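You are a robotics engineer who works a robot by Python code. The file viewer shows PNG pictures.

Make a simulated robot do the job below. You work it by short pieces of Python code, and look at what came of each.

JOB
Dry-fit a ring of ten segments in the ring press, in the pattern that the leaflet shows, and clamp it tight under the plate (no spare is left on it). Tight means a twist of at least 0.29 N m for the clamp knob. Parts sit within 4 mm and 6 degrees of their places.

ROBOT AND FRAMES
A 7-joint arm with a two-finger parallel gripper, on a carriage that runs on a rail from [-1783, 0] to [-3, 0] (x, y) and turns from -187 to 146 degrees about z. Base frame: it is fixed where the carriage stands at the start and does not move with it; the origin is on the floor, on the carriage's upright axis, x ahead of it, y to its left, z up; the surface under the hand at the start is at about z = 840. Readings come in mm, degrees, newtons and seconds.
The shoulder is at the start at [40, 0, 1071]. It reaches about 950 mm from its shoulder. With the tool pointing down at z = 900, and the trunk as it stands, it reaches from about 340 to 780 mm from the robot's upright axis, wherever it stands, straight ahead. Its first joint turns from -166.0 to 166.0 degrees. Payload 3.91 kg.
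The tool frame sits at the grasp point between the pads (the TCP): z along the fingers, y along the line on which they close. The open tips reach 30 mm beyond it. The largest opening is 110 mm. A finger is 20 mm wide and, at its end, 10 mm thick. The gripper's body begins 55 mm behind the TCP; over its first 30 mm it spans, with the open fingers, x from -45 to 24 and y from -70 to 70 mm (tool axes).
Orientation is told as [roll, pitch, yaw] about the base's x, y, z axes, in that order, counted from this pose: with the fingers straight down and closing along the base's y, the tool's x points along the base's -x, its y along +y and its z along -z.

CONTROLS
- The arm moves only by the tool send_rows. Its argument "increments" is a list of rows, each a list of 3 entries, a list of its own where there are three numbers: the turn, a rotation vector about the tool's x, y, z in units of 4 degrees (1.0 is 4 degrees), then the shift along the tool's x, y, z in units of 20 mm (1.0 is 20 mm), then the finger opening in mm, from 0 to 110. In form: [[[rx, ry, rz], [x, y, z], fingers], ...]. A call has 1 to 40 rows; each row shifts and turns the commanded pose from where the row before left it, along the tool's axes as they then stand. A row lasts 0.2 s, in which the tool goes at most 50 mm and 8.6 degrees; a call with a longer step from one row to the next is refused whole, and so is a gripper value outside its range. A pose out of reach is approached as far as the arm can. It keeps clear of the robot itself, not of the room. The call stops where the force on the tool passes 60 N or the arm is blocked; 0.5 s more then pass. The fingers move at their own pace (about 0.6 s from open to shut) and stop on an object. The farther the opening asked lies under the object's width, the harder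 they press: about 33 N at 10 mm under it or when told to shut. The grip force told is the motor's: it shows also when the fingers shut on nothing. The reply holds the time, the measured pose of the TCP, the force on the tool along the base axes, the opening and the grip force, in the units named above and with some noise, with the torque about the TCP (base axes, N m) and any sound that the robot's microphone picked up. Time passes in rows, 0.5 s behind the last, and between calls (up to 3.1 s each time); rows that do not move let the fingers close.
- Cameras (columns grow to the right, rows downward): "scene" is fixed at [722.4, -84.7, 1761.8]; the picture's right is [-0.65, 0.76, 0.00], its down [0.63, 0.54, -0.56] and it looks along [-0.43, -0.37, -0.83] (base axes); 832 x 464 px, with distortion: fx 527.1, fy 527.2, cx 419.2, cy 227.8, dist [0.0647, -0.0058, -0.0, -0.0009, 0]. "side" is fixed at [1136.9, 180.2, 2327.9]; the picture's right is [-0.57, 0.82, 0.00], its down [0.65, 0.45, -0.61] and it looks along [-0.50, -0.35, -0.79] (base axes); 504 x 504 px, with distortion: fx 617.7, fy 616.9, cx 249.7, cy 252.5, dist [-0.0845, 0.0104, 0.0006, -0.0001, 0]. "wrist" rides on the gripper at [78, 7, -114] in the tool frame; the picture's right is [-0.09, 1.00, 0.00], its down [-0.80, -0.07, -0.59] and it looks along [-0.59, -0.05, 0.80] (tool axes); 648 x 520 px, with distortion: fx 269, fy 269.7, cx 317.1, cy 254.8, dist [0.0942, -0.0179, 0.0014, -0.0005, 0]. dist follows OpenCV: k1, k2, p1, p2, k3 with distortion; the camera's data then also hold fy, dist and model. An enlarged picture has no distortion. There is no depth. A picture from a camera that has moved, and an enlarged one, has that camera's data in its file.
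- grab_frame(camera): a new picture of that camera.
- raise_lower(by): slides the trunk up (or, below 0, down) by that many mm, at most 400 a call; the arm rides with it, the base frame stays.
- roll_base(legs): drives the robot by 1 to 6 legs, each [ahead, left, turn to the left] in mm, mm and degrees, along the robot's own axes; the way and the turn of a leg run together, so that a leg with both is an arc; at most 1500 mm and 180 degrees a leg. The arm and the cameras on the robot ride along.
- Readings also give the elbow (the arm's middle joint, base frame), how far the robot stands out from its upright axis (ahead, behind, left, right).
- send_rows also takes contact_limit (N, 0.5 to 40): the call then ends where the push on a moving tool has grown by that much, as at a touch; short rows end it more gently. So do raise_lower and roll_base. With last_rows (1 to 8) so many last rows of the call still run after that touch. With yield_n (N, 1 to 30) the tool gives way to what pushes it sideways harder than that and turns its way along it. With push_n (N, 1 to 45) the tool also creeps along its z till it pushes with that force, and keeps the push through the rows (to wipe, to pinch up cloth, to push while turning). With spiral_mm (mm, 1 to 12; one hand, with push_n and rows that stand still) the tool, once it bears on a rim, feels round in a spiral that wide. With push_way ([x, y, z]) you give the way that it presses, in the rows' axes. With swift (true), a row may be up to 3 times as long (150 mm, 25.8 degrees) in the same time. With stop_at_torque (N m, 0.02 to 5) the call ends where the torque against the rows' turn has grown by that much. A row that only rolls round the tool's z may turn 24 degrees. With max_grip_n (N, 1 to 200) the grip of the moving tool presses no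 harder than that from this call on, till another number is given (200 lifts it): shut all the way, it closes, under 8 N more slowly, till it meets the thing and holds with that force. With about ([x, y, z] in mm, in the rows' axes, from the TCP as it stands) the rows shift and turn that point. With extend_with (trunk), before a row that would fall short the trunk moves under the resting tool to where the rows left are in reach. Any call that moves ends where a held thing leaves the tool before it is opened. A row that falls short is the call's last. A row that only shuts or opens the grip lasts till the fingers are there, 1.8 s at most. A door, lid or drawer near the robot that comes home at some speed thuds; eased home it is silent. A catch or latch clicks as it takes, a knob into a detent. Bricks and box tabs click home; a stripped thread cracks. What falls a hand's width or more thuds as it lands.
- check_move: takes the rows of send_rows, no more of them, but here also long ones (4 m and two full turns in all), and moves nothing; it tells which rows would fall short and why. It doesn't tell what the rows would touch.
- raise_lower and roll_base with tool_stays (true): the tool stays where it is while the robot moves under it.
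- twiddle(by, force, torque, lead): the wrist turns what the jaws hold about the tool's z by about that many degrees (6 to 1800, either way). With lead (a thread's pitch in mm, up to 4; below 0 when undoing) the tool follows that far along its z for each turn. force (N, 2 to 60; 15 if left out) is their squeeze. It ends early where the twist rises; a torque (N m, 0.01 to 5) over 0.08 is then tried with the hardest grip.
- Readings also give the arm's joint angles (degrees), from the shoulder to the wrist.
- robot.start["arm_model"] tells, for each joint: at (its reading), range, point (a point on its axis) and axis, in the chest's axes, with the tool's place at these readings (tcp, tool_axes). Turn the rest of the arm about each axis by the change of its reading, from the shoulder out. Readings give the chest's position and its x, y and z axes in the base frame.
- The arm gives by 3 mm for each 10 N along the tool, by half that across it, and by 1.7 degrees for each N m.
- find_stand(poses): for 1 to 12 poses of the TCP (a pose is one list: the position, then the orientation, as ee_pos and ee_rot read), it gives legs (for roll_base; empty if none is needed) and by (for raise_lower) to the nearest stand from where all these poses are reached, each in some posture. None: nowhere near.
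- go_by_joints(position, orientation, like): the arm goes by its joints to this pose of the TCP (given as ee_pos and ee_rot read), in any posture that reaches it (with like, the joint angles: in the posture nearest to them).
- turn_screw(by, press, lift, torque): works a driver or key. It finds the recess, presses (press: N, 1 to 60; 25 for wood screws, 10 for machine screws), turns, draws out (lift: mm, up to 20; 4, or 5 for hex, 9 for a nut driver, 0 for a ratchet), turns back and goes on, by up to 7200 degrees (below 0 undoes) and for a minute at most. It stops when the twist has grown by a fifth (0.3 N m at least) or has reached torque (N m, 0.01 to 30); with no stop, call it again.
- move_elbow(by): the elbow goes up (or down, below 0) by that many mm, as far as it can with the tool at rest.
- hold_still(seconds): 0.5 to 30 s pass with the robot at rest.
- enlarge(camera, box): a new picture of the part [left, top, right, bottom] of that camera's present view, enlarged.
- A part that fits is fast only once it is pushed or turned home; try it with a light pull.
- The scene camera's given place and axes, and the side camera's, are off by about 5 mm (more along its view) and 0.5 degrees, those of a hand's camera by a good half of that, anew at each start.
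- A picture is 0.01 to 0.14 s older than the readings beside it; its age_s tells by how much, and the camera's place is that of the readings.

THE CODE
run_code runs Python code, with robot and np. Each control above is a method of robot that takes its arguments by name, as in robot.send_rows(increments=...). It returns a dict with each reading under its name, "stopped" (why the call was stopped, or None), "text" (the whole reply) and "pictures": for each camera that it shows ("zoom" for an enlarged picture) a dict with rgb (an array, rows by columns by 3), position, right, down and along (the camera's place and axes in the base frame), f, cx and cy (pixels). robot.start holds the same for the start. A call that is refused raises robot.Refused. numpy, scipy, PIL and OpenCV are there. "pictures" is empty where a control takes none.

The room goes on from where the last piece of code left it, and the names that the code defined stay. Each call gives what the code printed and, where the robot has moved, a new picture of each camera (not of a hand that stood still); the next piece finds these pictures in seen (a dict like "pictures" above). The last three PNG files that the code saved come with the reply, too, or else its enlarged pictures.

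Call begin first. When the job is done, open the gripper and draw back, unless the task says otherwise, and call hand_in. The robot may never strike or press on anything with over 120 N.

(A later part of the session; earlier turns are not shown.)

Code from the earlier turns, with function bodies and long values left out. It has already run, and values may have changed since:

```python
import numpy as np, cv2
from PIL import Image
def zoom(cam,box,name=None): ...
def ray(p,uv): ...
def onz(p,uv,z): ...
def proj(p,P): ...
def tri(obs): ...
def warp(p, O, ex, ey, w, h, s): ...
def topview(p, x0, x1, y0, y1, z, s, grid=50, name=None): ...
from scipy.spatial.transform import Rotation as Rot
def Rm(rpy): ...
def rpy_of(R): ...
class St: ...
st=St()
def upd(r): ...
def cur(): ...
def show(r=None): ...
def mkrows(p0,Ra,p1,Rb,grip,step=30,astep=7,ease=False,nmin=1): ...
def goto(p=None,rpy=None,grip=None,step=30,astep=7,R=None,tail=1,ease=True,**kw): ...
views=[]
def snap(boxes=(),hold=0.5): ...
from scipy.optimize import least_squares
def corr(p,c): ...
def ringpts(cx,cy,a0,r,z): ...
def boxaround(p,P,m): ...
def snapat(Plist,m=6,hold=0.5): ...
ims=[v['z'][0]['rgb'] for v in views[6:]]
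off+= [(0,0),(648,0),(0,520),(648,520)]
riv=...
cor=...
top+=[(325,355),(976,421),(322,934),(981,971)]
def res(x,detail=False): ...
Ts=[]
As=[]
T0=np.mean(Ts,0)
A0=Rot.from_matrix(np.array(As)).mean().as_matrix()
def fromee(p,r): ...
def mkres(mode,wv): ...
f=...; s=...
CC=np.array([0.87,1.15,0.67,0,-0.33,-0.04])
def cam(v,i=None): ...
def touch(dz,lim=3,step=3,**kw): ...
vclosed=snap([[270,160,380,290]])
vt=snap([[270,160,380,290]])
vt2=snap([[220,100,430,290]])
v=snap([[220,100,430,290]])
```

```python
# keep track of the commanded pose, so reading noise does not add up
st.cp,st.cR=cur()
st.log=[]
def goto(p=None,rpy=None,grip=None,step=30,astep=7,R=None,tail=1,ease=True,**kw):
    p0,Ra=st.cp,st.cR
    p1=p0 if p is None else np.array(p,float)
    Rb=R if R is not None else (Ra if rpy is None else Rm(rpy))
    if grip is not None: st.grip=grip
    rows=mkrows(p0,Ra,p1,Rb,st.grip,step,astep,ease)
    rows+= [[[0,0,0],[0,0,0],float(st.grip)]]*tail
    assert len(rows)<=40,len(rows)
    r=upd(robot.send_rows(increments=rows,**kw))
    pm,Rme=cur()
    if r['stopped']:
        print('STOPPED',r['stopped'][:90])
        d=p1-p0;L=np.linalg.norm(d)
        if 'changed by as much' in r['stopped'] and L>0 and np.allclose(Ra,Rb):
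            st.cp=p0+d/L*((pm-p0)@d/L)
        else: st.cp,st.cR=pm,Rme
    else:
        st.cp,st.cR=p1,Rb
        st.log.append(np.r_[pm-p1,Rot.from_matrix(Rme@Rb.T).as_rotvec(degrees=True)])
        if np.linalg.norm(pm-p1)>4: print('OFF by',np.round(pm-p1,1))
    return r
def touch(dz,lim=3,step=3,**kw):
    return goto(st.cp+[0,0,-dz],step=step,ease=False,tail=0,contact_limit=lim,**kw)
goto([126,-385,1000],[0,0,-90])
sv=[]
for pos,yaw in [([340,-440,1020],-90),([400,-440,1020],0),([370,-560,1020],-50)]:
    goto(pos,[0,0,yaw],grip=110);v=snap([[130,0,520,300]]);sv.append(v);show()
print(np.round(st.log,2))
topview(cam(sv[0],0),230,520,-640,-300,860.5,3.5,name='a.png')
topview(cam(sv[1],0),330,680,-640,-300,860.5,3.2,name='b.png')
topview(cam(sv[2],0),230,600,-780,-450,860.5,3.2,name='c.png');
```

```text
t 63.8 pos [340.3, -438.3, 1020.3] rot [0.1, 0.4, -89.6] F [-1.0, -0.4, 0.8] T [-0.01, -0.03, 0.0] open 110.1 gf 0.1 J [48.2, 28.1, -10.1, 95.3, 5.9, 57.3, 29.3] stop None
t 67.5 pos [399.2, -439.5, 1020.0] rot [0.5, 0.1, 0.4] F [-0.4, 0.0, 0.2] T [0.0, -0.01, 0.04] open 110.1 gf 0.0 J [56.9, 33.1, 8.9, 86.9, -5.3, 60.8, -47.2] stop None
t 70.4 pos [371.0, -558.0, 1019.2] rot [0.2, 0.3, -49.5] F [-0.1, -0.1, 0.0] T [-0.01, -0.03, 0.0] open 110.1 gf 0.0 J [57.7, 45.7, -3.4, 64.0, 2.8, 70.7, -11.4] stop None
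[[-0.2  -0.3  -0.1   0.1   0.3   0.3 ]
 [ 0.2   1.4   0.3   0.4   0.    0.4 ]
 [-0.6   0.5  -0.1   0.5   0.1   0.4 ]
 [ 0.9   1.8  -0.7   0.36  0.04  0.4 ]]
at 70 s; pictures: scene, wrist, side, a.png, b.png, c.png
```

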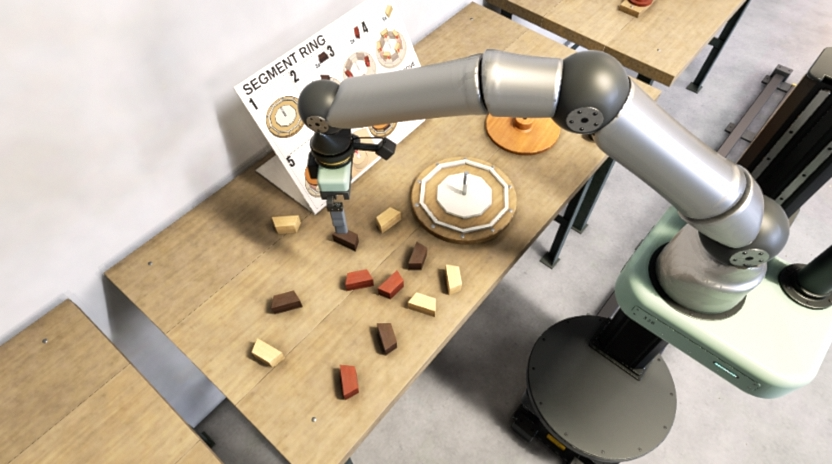

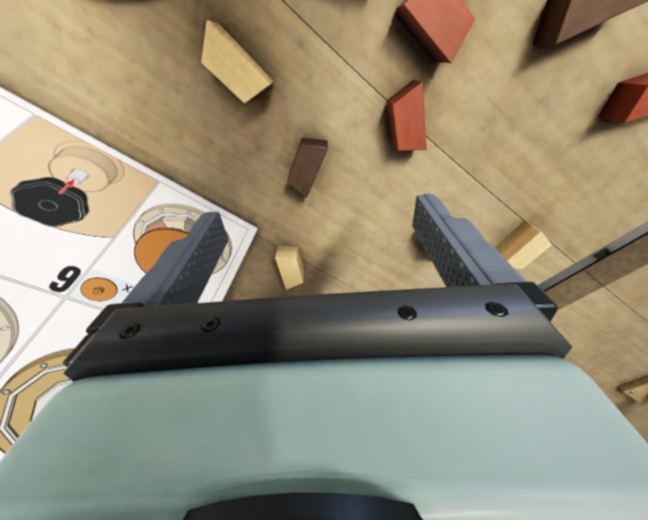

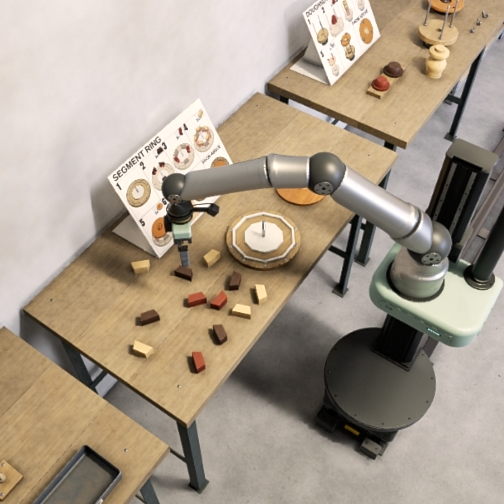

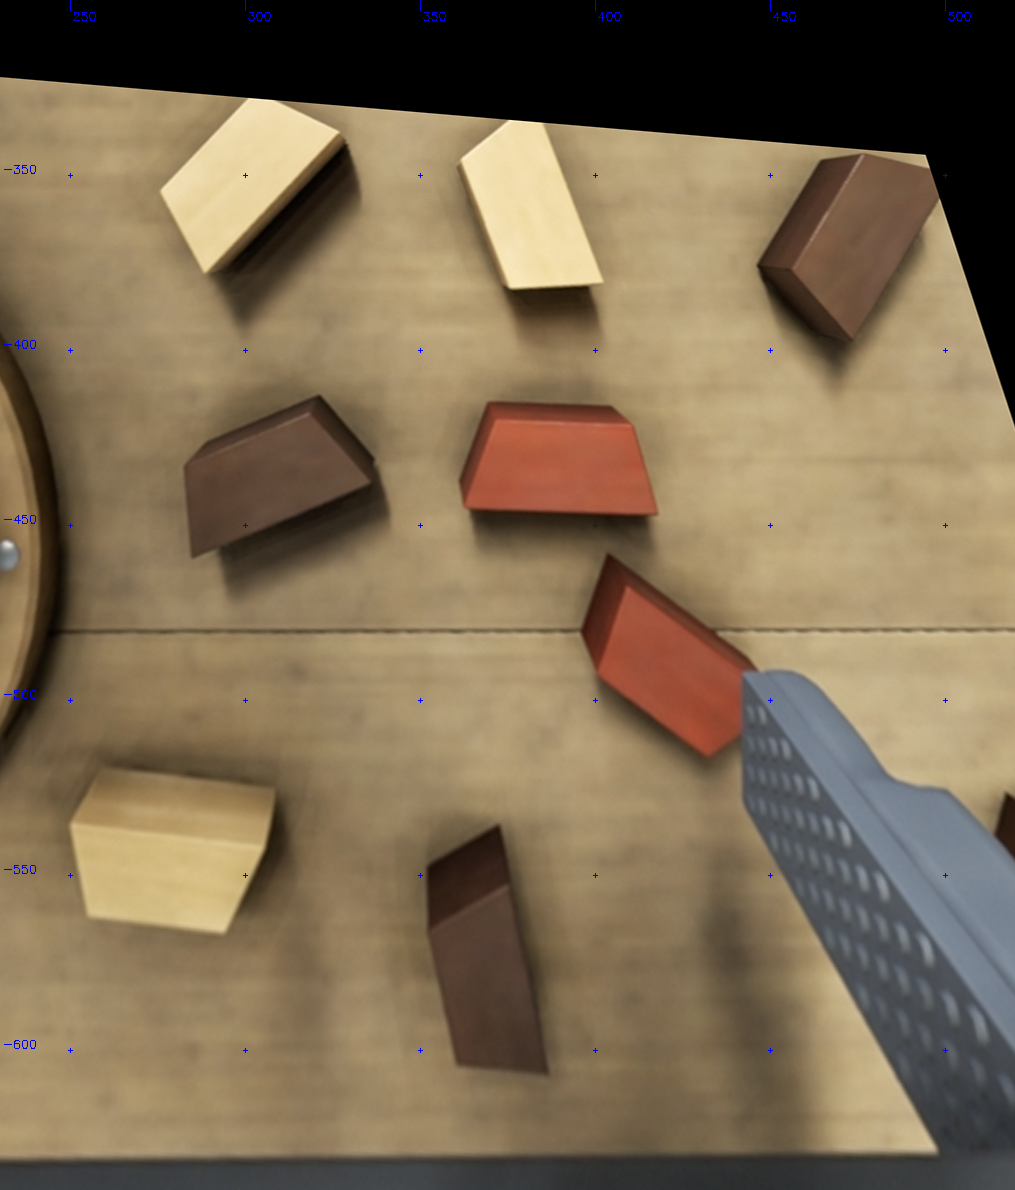

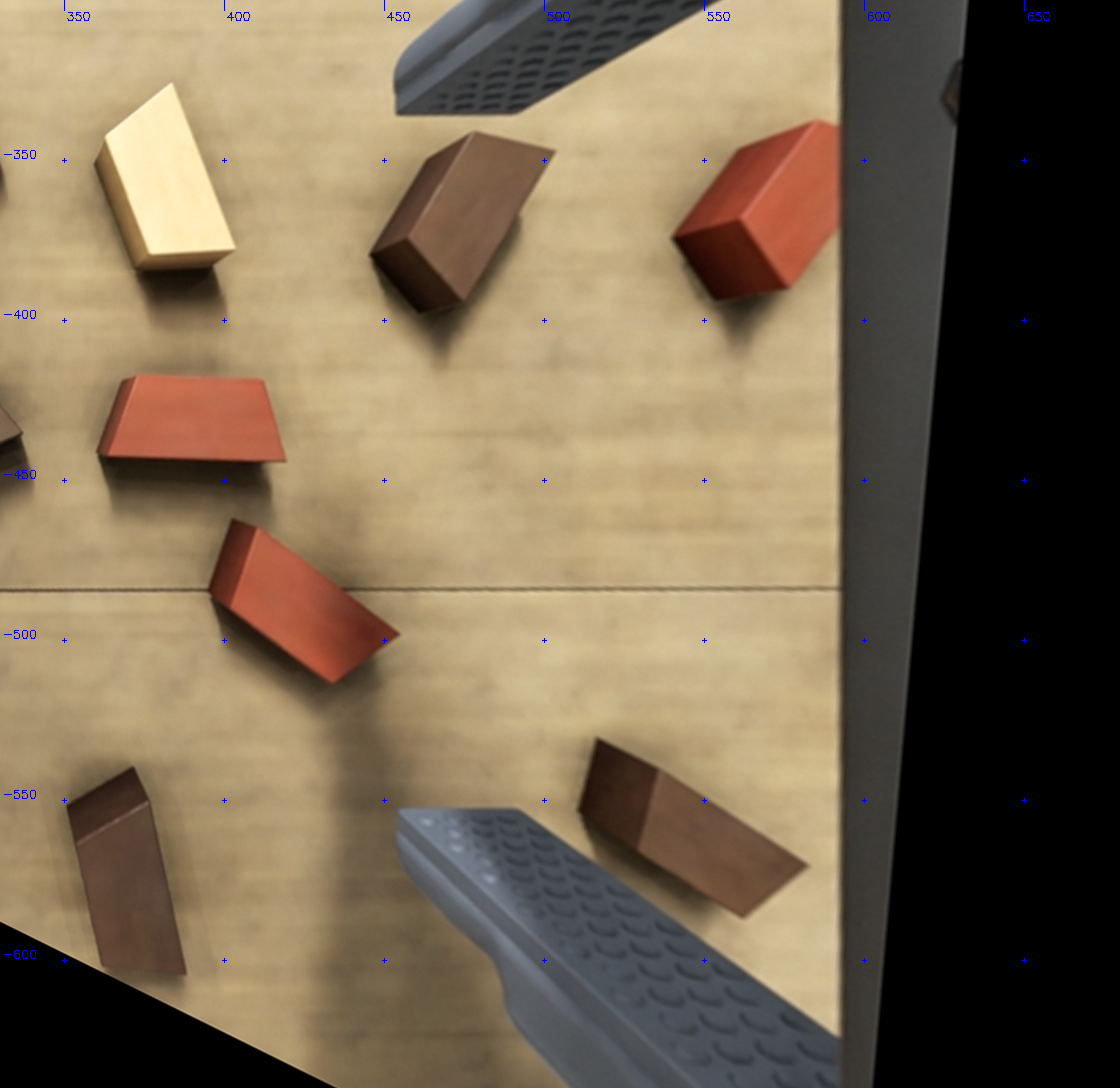

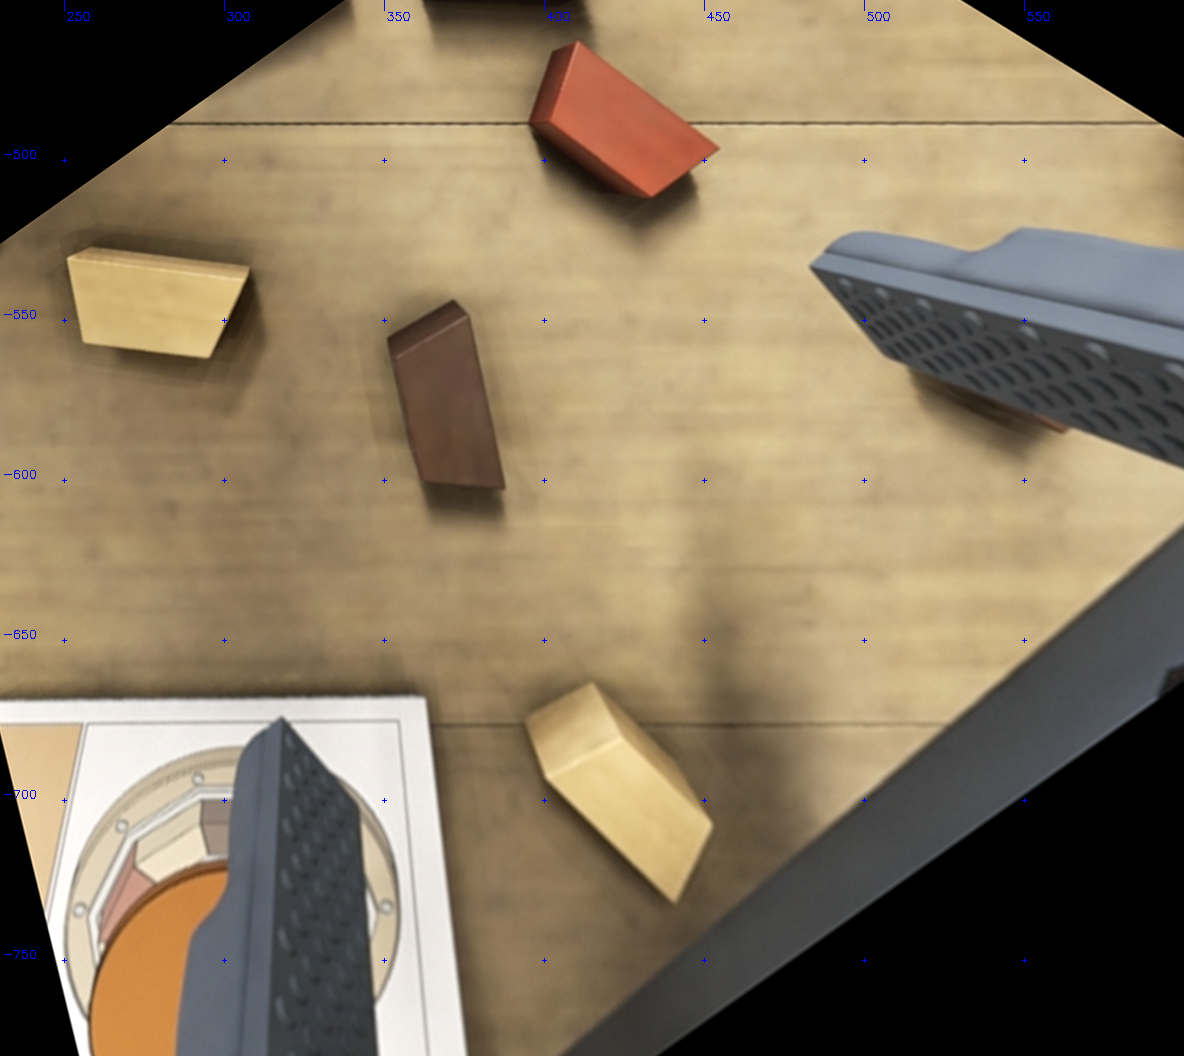

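```python
from scipy.ndimage import map_coordinates, gaussian_filter
ZT=840.5
DIM=dict(Lo=54.,W=24.,H=24.)
T18=np.tan(np.radians(18))
def segverts(dim=None):
    d=dim or DIM;Lo,W,H=d['Lo'],d['W'],d['H'];Li=d.get('Li',Lo-2*W*T18)
    b=np.array([[W/2,-Lo/2],[W/2,Lo/2],[-W/2,Li/2],[-W/2,-Li/2]]) # x: outward, ccw
    return np.r_[np.c_[b,np.zeros(4)],np.c_[b,np.full(4,H)]]
def place(V,x,y,th,z0):
    return V@Rot.from_euler('z',th,degrees=True).as_matrix().T+[x,y,z0]
def visedges(V,campos,bottom=True):
    cen=V.mean(0);vis=[]
    for i in range(4):
        j=(i+1)%4;n=np.cross(V[j]-V[i],V[i+4]-V[i]);n/=np.linalg.norm(n)
        d=campos-V[i];vis.append(n@d/np.linalg.norm(d))
    E=[]
    for i in range(4):
        j=(i+1)%4
        if not (0<vis[i]<0.12): E.append((i+4,j+4))
        if vis[i]>0.12 and bottom: E.append((i,j))
        if max(vis[i],vis[i-1])>0.2 and min(abs(vis[i]),abs(vis[i-1]))>0.1: E.append((i,i+4))
    return E
def prep(p):
    if '_g' not in p: p['_g']=gaussian_filter(np.sqrt(p['rgb'].astype(np.float32)+5)*16,(0.8,0.8,0))
    return p['_g']
def search(p,A,B,ts,rng,mask=None):
    # returns (t, observed px, normal, strength)
    g=prep(p);uv=proj(p,A+np.outer(ts,B-A));d=uv[-1]-uv[0];L=np.linalg.norm(d)
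    if L<6: return []
    d/=L;n=np.array([-d[1],d[0]]);s=np.arange(-rng,rng+.01,.25);out=[]
    for t,q in zip(ts,uv):
        if not(rng+3<q[0]<g.shape[1]-rng-3 and rng+3<q[1]<g.shape[0]-rng-3): continue
        if mask is not None and mask(p,q,A+t*(B-A)): continue
        pr=0
        for o in (-2,-1,0,1,2):
            c=q+o*d+np.outer(s,n)
            pr=pr+np.stack([map_coordinates(g[...,k],[c[:,1],c[:,0]],order=1) for k in range(3)],1)/5
        gr=np.linalg.norm(pr[4:]-pr[:-4],axis=1);ss=s[2:-2]
        k=np.argmax(gr*np.exp(-(ss/rng)**2*0.7))
        if gr[k]<1.5 or k==0 or k==len(gr)-1: continue
        lo,hi=max(0,k-5),min(len(gr),k+6);w=np.clip(gr[lo:hi]-0.6*gr[k],0,None)
        out.append((t,q+n*(w@ss[lo:hi]/w.sum()),n,gr[k]))
    return out
def fingermask(v):
    # mask of fingers/body in tool frame, by ray-box test
    R=Rm(v['r']['ee_rot']);P=np.array(v['r']['ee_pos']);o=v['r']['opening']/2
    boxes=[]
    for sg in(1,-1):
        for (xa,y1,z0,z1) in [(12.5,13,5,32),(15,20,-60,10)]:
            ys=sorted([sg*(o-1),sg*(o+y1)]);boxes.append((np.array([-xa,ys[0],z0]),np.array([xa,ys[1],z1])))
    boxes.append((np.array([-45,-72,-100]),np.array([26,72,-42])))
    def m(p,q,X):
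        a=R.T@(p['position']-P);b=R.T@(X-P);d=b-a
        for lo,hi in boxes:
            with np.errstate(all='ignore'):
                t0=(lo-a)/d;t1=(hi-a)/d
            if max(np.minimum(t0,t1).max(),0)<min(np.maximum(t0,t1).min(),1): return True
        return False
    return m
def fitmodel(x0,build,cams,rngs=(10,6,3,2),masks=None,edges=visedges,prior=None,n=12):
    x=np.array(x0,float);ts=np.linspace(.1,.9,n)
    for rng in rngs:
        obs=[]
        for ci,p in enumerate(cams):
            V=build(x,ci)
            for (i,j) in edges(V,p['position']):
                for t,q,nn,sg in search(p,V[i],V[j],ts,rng,masks[ci] if masks else None): obs.append((ci,i,j,t,q[0],q[1],nn[0],nn[1],sg))
        O=np.array(obs)
        def f(x):
            out=[]
            for ci,p in enumerate(cams):
                o=O[O[:,0]==ci]
                if len(o)==0: continue
                V=build(x,ci);X=V[o[:,1].astype(int)]*(1-o[:,3:4])+V[o[:,2].astype(int)]*o[:,3:4]
                out.append(((proj(p,X)-o[:,4:6])*o[:,6:8]).sum(1)*np.minimum(1,o[:,8]/8))
            if prior: out.append(prior(x))
            return np.concatenate(out)
        s=least_squares(f,x,loss='soft_l1',f_scale=max(.5,rng/6));x=s.x
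    return x,np.median(abs(s.fun)),len(O)
def draw(p,V,E=None,im=None,col=(0,255,0)):
    im=p['rgb'].copy() if im is None else im
    uv=proj(p,V)
    for i,j in (E or visedges(V,p['position'])):
        cv2.line(im,tuple(np.round(uv[i]*16).astype(int).tolist()),tuple(np.round(uv[j]*16).astype(int).tolist()),col,1,cv2.LINE_AA,4)
    return im
SEG=dict(L1=(302,-353,-43),L2=(381,-359,21),D1=(475,-369,-32),R1=(574,-365,-32),D2=(308,-436,-68),R2=(389,-432,-91),R3=(423,-487,54),L3=(279,-548,84),D3=(369,-576,12),D4=(546,-562,57),L5=(424,-700,-135),L4=(631,-510,190))
cams=[cam(v,0) for v in sv];masks=[fingermask(v) for v in sv]
for k,idx in dict(R2=[0,1],R3=[0,1,2],D3=[0,1,2],L3=[0,2],L2=[0,1],D1=[0,1],D2=[0]).items():
    def build(x,ci): return place(segverts(dict(Lo=x[3],Li=x[4],W=x[5],H=x[6])),x[0]+x[7+2*ci],x[1]+x[8+2*ci],x[2],ZT)
    x,e,n=fitmodel(np.r_[SEG[k],54,38.5,24,24,np.zeros(2*len(idx))],build,[cams[i] for i in idx],(8,5,3,2),[masks[i] for i in idx],prior=lambda x:x[7:]/1)
    print(k,np.round(x,2),round(e,2),n);SEG[k]=tuple(x[:3])
im=cams[0]['rgb'].copy()
for k in SEG: draw(cams[0],place(segverts(),*SEG[k],ZT),im=im)
Image.fromarray(im).resize((1296,1040)).save('a.png')
```

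```text
R2 [ 389.92 -430.97  -92.07   54.89   38.7    25.21   26.91   -0.31   -0.48    0.31    0.48] 0.08 132
R3 [ 422.45 -489.97   53.04   54.46   38.89   24.69   27.01   -0.46   -0.82    0.19    0.17    0.17    0.32] 0.18 221
D3 [ 382.19 -570.43   12.08   54.16   63.97   -4.11   29.6     0.03   -0.01    0.09   -0.07   -0.12    0.08] 0.09 94
L3 [ 278.26 -545.78   83.06   55.07   38.85   25.46   26.92   -0.11   -0.58    0.11    0.58] 0.12 97
L2 [ 379.68 -359.05   21.01   54.92   38.22   25.03   28.13   -0.25   -0.42    0.25    0.42] 0.17 126
D1 [ 473.75 -366.29  -31.51   54.5    37.79   24.61   27.25   -0.31   -0.43    0.31    0.43] 0.23 194
D2 [ 306.35 -435.05  -67.2    54.72   38.15   25.15   26.85   -0.     -0.  ] 0.08 71
at 70 s; pictures: a.png
```

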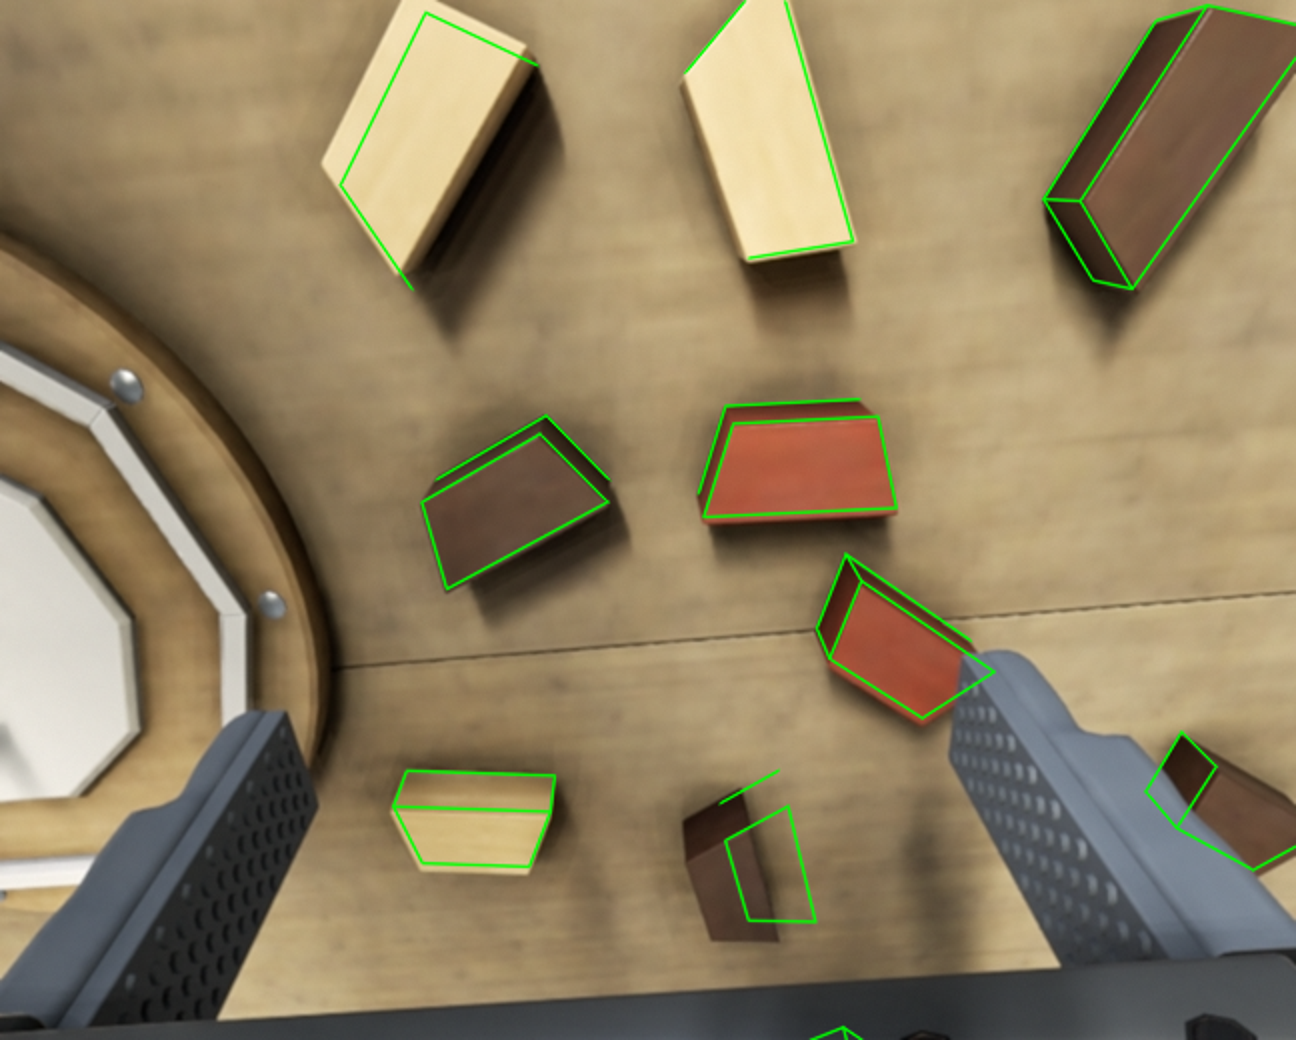

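```python
DIM.update(Lo=54.7,W=25.,H=27.)
for k,idx,x0 in [('D3',[0,1,2],(368,-572,12)),('L1',[0],(300,-352,-43)),('L5',[2],(420,-695,-135)),('D4',[1],(543,-560,57)),('R1',[1],(570,-366,-32))]:
    x,e,n=fitmodel(x0,lambda x,ci:place(segverts(),*x,ZT),[cams[i] for i in idx],(14,10,6,3,2),[masks[i] for i in idx]);SEG[k]=tuple(x);print(k,np.round(x,1),e,n)
C18=np.cos(np.radians(18))
PR=dict(ao=93.4,ai=85.8,ad=59.,z0=860.5,zf=867.5,zm=866.,zd=864.)
def pressverts(cx,cy,a0,d=None,dz=0):
    d=d or PR
    return np.concatenate([ringpts(cx,cy,a0,a/C18,z+dz) for a,z in [(d['ao'],d['z0']),(d['ao'],d['zf']),(d['ai'],d['z0']),(d['ai'],d['zm']),(d['ad'],d['z0']),(d['ad'],d['zd'])]])
def pressedges(V,cp):
    E=[];c=V[:10].mean(0)
    for i in range(10):
        j=(i+1)%10
        for b,sg in [(0,1),(20,-1),(40,1)]:
            m=(V[b+i]+V[b+j])/2;n=(m-c)*[1,1,0];n=n/np.linalg.norm(n)*sg
            d=cp-m;s=n@d/np.linalg.norm(d)
            if s>0.1: E.append((b+i,b+j))
            elif s<0.02: E.append((b+10+i,b+10+j))
    return E
pv=views+[vt2,v if False else vt2]
pv=views+[vt2]
pc=[cam(v,0) for v in pv];pm=[fingermask(v) for v in pv]
keys=['ao','ai','ad','z0','zf','zm','zd']
def build(x,ci): return pressverts(x[0],x[1],x[2],dict(zip(keys,x[3:10])))+x[10+3*ci:13+3*ci]
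x,e,n=fitmodel(np.r_[126.5,-458.5,0,[PR[k] for k in keys],np.zeros(3*len(pv))],build,pc,(5,3,2),pm,edges=pressedges,prior=lambda x:x[10:]/.5,n=5)
print(np.round(x[:10],2),e,n);print(np.round(x[10:].reshape(-1,3),2))
ims=[draw(pc[i],build(x,i),pressedges(build(x,i),pc[i]['position'])) for i in (9,10)]
Image.fromarray(np.hstack(ims)).resize((1944,780),Image.LANCZOS).save('a.png')
```

```text
D3 [ 368.7 -576.    12.4] 0.33202926901548563 122
L1 [ 299.6 -349.3  -43.6] 0.04702575584574819 30
L5 [ 426.5 -697.9 -135.4] 0.1044418141509199 26
Traceback (most recent call last):
  File "code16", line 4, in <module>
    x,e,n=fitmodel(x0,lambda x,ci:place(segverts(),*x,ZT),[cams[i] for i in idx],(14,10,6,3,2),[masks[i] for i in idx]);SEG[k]=tuple(x);print(k,np.round(x,1),e,n)
          ~~~~~~~~^^^^^^^^^^^^^^^^^^^^^^^^^^^^^^^^^^^^^^^^^^^^^^^^^^^^^^^^^^^^^^^^^^^^^^^^^^^^^^^^^^^^^^^^^^^^^^^^^^^^^
  File "code15", line 79, in fitmodel
    s=least_squares(f,x,loss='soft_l1',f_scale=max(.5,rng/6));x=s.x
  File "code15", line 73, in f
    o=O[O[:,0]==ci]
        ~^^^^^
IndexError: too many indices for array: array is 1-dimensional, but 2 were indexed
at 70 s; pictures: none, as the robot has not moved
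```

```python
C18=np.cos(np.radians(18))
PR=dict(ao=93.4,ai=85.8,ad=59.,z0=860.5,zf=867.5,zm=866.,zd=864.)
def pressverts(cx,cy,a0,d=None,dz=0):
    d=d or PR
    return np.concatenate([ringpts(cx,cy,a0,a/C18,z+dz) for a,z in [(d['ao'],d['z0']),(d['ao'],d['zf']),(d['ai'],d['z0']),(d['ai'],d['zm']),(d['ad'],d['z0']),(d['ad'],d['zd'])]])
def pressedges(V,cp):
    E=[];c=V[:10].mean(0)
    for i in range(10):
        j=(i+1)%10
        for b,sg in [(0,1),(20,-1),(40,1)]:
            m=(V[b+i]+V[b+j])/2;n=(m-c)*[1,1,0];n=n/np.linalg.norm(n)*sg
            d=cp-m;s=n@d/np.linalg.norm(d)
            if s>0.1: E.append((b+i,b+j))
            elif s<0.02: E.append((b+10+i,b+10+j))
    return E
pv=views+[vt2]
pc=[cam(v,0) for v in pv];pm=[fingermask(v) for v in pv]
keys=['ao','ai','ad','z0','zf','zm','zd']
def build(x,ci): return pressverts(x[0],x[1],x[2],dict(zip(keys,x[3:10])))+x[10+3*ci:13+3*ci]
x,e,n=fitmodel(np.r_[126.5,-458.5,0,[PR[k] for k in keys],np.zeros(3*len(pv))],build,pc,(5,3,2),pm,edges=pressedges,prior=lambda x:x[10:]/.5,n=5)
print(np.round(x[:10],2),e,n);print(np.round(x[10:].reshape(-1,3),2))
xp=x
ims=[draw(pc[i],build(x,i),pressedges(build(x,i),pc[i]['position'])) for i in (9,10)]
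Image.fromarray(np.hstack(ims)).resize((1944,780),Image.LANCZOS).save('a.png')
```

```text
[ 126.59 -458.46    0.05   93.9    85.38   59.26  865.05  868.3   865.82  865.16] 0.17937854841099374 1069
[[ 0.28 -0.07  0.33]
 [ 0.4   0.37  1.02]
 [-0.67 -0.11 -0.38]
 [-0.82 -0.19 -0.23]
 [-0.62  0.54  0.07]
 [ 0.43 -0.27 -0.06]
 [ 0.01  0.76 -0.1 ]
 [-0.24 -0.14 -0.07]
 [ 0.67 -0.03  0.07]
 [-0.35 -0.59  0.62]
 [ 0.51  0.41 -0.49]]
at 70 s; pictures: a.png
```

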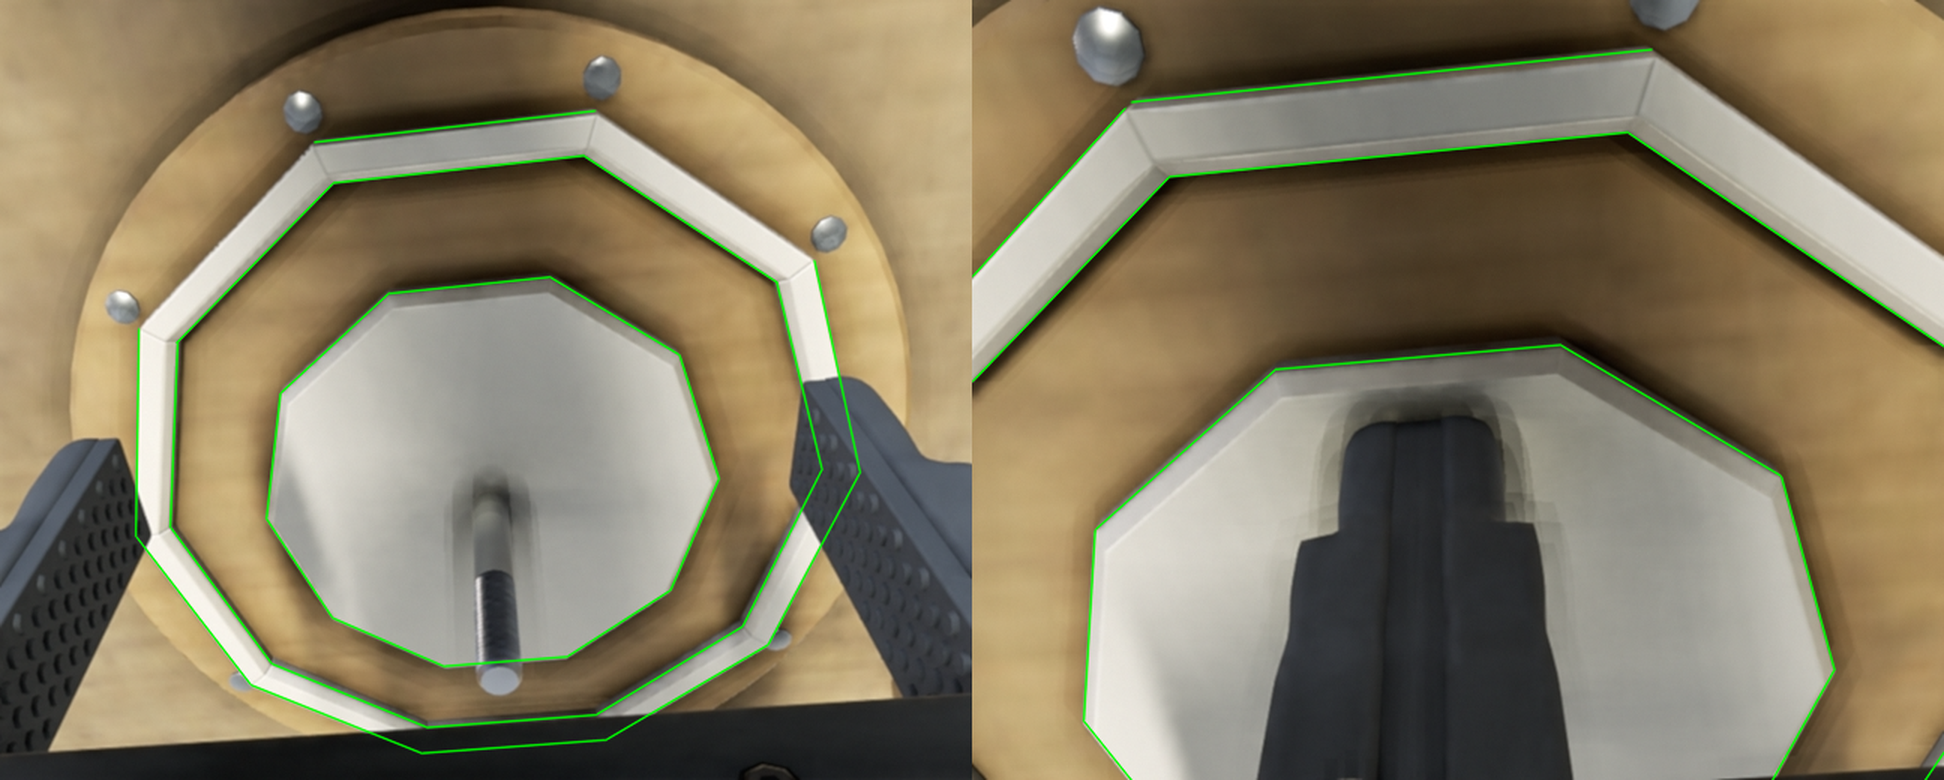

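```python
def pressedges(V,cp):
    return [(b+i,b+(i+1)%10) for i in range(10) for b in (10,30,50)]
def build(x,ci): return pressverts(x[0],x[1],x[2],dict(PR,ao=x[3],ai=x[4],ad=x[5],zf=x[6],zm=x[7],zd=x[8]))+x[9+3*ci:12+3*ci]
def pe2(V,cp):
    E=[];c=V[:10].mean(0)
    for i in range(10):
        j=(i+1)%10;m=(V[10+i]+V[10+j])/2;n=(m-c)*[1,1,0];n/=np.linalg.norm(n);d=cp-m
        if n@d/np.linalg.norm(d)<0.02: E.append((10+i,10+j))
        E+=[(30+i,30+j),(50+i,50+j)]
    return E
x,e,n=fitmodel(np.r_[126.5,-458.5,0,93.8,85.4,59.3,868.3,865.8,865,np.zeros(3*len(pv))],build,pc,(3,2),pm,edges=pe2,prior=lambda x:x[9:]/.5,n=5)
print(np.round(x[:9],2),e,n)
PR.update(ao=x[3],ai=x[4],ad=x[5],zf=x[6],zm=x[7],zd=x[8]);PC=x[:2].copy();PA=x[2]
_m=corr(dict(position=T0,right=A0[:,0],down=A0[:,1],along=A0[:,2]),CC);TM=_m['position'];AM=np.c_[_m['right'],_m['down'],_m['along']]
print(TM)
def tcp_of(p):
    R=np.c_[p['right'],p['down'],p['along']]@AM.T
    return p['position']-R@TM,R
p=cam(vclosed,0);P,R=tcp_of(p);print(proj(p,P+np.array([[10,0,30],[10,0,10],[10,10,20],[10,-10,20]])@R.T))
def sync(g=0.5):
    pm_,Rme=cur()
    st.cp=st.cp+g*(pm_-st.cp)
    st.cR=Rot.from_rotvec(g*Rot.from_matrix(Rme@st.cR.T).as_rotvec()).as_matrix()@st.cR
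sync(0.8)
def lookseg(k,name=None,rngs=(20,12,6,3,2),m=14):
    V=place(segverts(),*SEG[k],ZT)
    v=snapat([V],m=m);p=cam(v,0);mk=fingermask(v)
    x,e,n=fitmodel(SEG[k],lambda x,ci:place(segverts(),*x,ZT),[p],rngs,[mk])
    P,R=tcp_of(p)
    print(k,np.round(x,2),'err',round(e,2),n,'tcp',np.round(P,1),np.round(rpy_of(R),1),'rel(tool)',np.round(R.T@(np.r_[x[:2],P[2]]-P),2))
    if name: Image.fromarray(draw(p,place(segverts(),*x,ZT))).save(name)
    return x,P,R,v
k='D3';x=SEG[k]
goto([x[0],x[1],945],[0,0,x[2]-90],grip=50);show()
x,P,R,v=lookseg(k,'a.png')
```

```text
[ 126.6  -458.45    0.05   93.82   85.31   59.24  868.58  865.42  865.29] 0.167196008643176 1114
[  76.56753655    7.66563705 -113.9267492 ]
[[285.406175   156.23059477]
 [283.92989381 223.35913304]
 [358.35307629 182.03810009]
 [211.63406359 193.84749833]]
t 72.2 pos [368.2, -577.5, 944.8] rot [0.0, -0.1, -77.8] F [-0.2, 0.1, 0.3] T [-0.01, -0.03, 0.02] open 50.2 gf 0.0 J [55.6, 52.6, -9.2, 63.8, 8.1, 64.0, 13.0] stop None
D3 [ 367.4  -576.34   12.62] err 0.71 60 tcp [ 367.7 -577.   944.2] [ -0.   -0.2 -77.7] rel(tool) [ 0.68 -0.2  -0.  ]
at 73 s; pictures: scene, wrist, side, a.png
```

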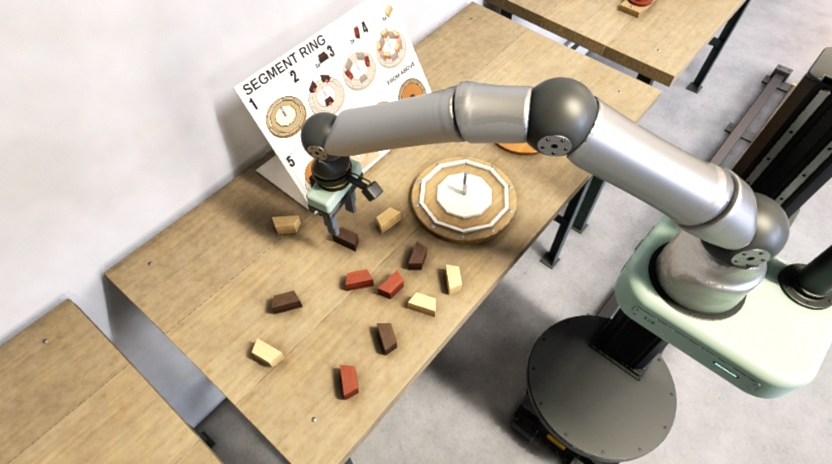

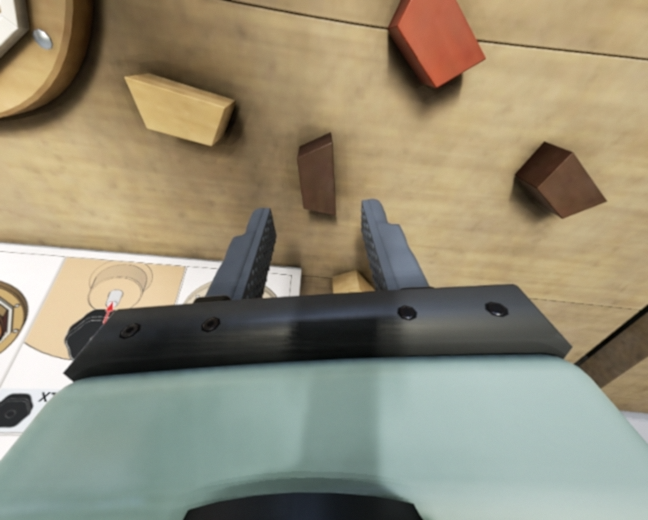

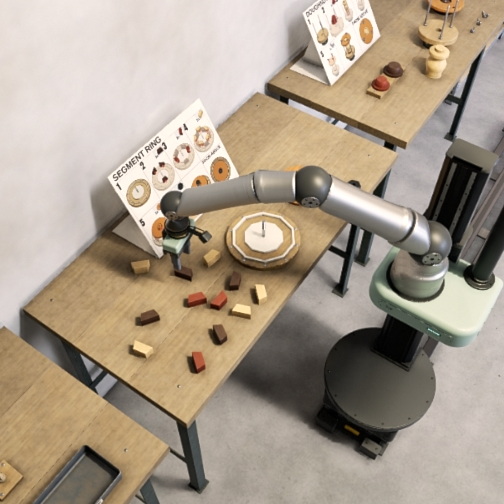

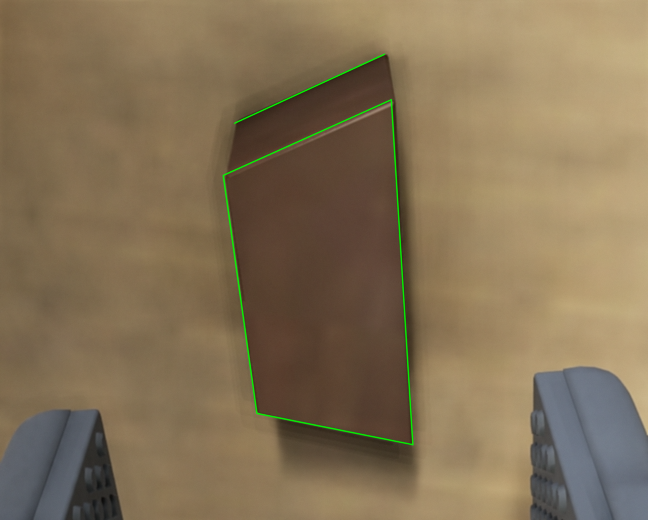

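```python
def shiftby(d,dyaw=0,**kw):
    return goto(st.cp+np.array(d,float),R=Rot.from_euler('z',dyaw,degrees=True).as_matrix()@st.cR,**kw)
def grip(g,n=4,**kw):
    st.grip=g;return upd(robot.send_rows(increments=[[[0,0,0],[0,0,0],float(g)]]*n,**kw))
def wrap(a): return (a+180)%360-180
def wrap90(a): return (a+90)%180-90
ZP=882.5
shiftby([x[0]-P[0],x[1]-P[1],ZP-P[2]],wrap90(x[2]-90-rpy_of(R)[2]),grip=42,step=15);show()
SEG['D3']=tuple(x)
x,P,R,v=lookseg('D3','a.png')
grip(0,5);show()
x,P,R,v=lookseg('D3','b.png')
p=cam(v,0)
xx,e,n=fitmodel(np.r_[x,ZT],lambda x,ci:place(segverts(),*x),[p],(8,5,3),[fingermask(v)]);print(xx,e,n)
```

```text
t 74.3 pos [370.2, -575.9, 881.4] rot [0.0, -0.2, -77.2] F [0.7, 0.2, 0.4] T [-0.01, -0.02, -0.01] open 42.3 gf 0.2 J [56.4, 57.1, -7.3, 65.4, 7.2, 57.8, 13.0] stop None
Traceback (most recent call last):
  File "code19", line 11, in <module>
    x,P,R,v=lookseg('D3','a.png')
            ~~~~~~~^^^^^^^^^^^^^^
  File "code18", line 29, in lookseg
    x,e,n=fitmodel(SEG[k],lambda x,ci:place(segverts(),*x,ZT),[p],rngs,[mk])
          ~~~~~~~~^^^^^^^^^^^^^^^^^^^^^^^^^^^^^^^^^^^^^^^^^^^^^^^^^^^^^^^^^^
  File "code15", line 79, in fitmodel
    s=least_squares(f,x,loss='soft_l1',f_scale=max(.5,rng/6));x=s.x
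  File "code15", line 73, in f
    o=O[O[:,0]==ci]
        ~^^^^^
IndexError: too many indices for array: array is 1-dimensional, but 2 were indexed
at 75 s; pictures: scene, wrist, side, 120_zoom.png
```

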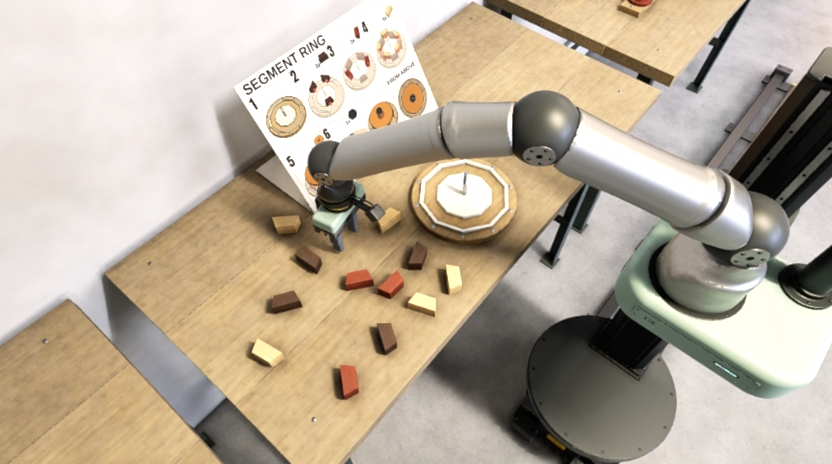

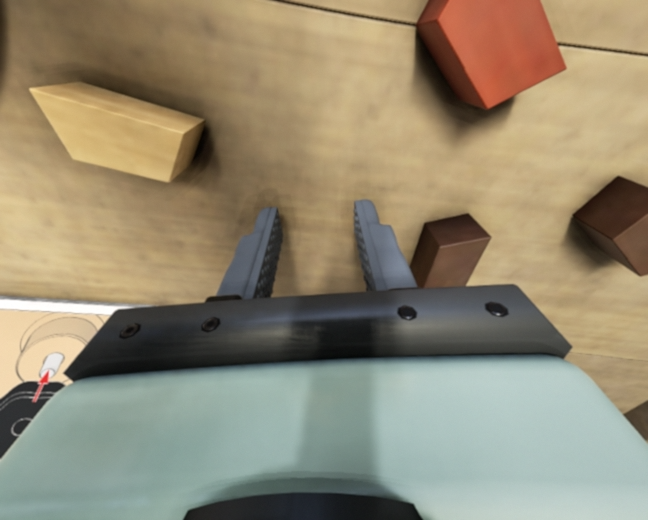

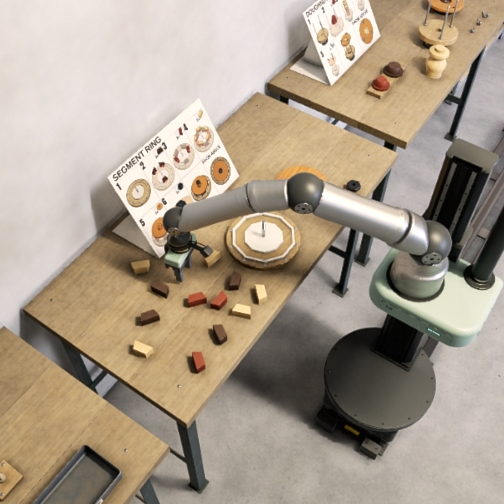

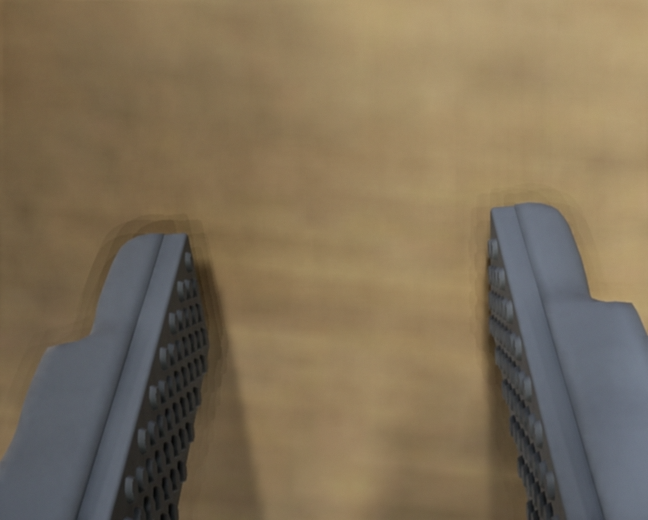

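```python
print(st.r['text'])
def upd(r):
    st.r=r
    ex=[k for k in r if k not in KNOWN]
    if ex: print({k:r[k] for k in ex})
    return r
KNOWN=set(robot.start.keys())|set(st.r.keys())
print(KNOWN)
shiftby([0,0,90],step=20);show()
v=snap([[200,60,600,300]])
topview(cam(v,0),300,600,-760,-460,867.5,3.3,name='a.png');
zoom('scene',[240,195,480,410],'b.png');
```

```text
t: 74.8
ee_pos: [370.0, -575.9, 881.8]
ee_rot: [0.0, -0.2, -77.2]
force: [1.1, 0.8, -0.5]
mean force: [0.07, 0.15, -0.08]
torque: [-0.01, -0.02, -0.04]
opening: 42.3
grasp_force: 0.1
joint angles: [56.4, 57.1, -7.3, 65.4, 7.2, 57.8, 13.0]
elbow: [221.3, -285.7, 1248.5]
trunk travel left (down, up): [-516.0, 74.0]
robot x, y, heading: [2.3, 3.1, -0.1]
stands out: [429.0, 1993.0, 220.0, 632.0]
chest position: [0.1, -0.2, 1070.9]
chest axes: [[1.0, 0.0, 0.0], [0.0, 1.0, 0.0], [0.0, 0.0, 1.0]]
{'arm_model', 'joint angles', 'grasp_force', 'stopped', 'stands out', 'chest position', 'trunk travel left (down, up)', 't', 'text', 'ee_rot', 'pictures', 'mean force', 'opening', 'chest axes', 'torque', 'robot x, y, heading', 'force', 'ee_pos', 'elbow'}
{"joints allow a turn about the tool's z of": [180.0, -210.0]}
t 76.5 pos [367.0, -577.5, 971.9] rot [0.0, -0.2, -77.2] F [-0.3, 0.0, 0.4] T [-0.02, 0.0, -0.01] open 42.3 gf 0.1 J [56.2, 50.8, -8.1, 62.5, 6.7, 67.0, 13.2] stop None
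at 77 s; pictures: scene, wrist, side, a.png, b.png
```

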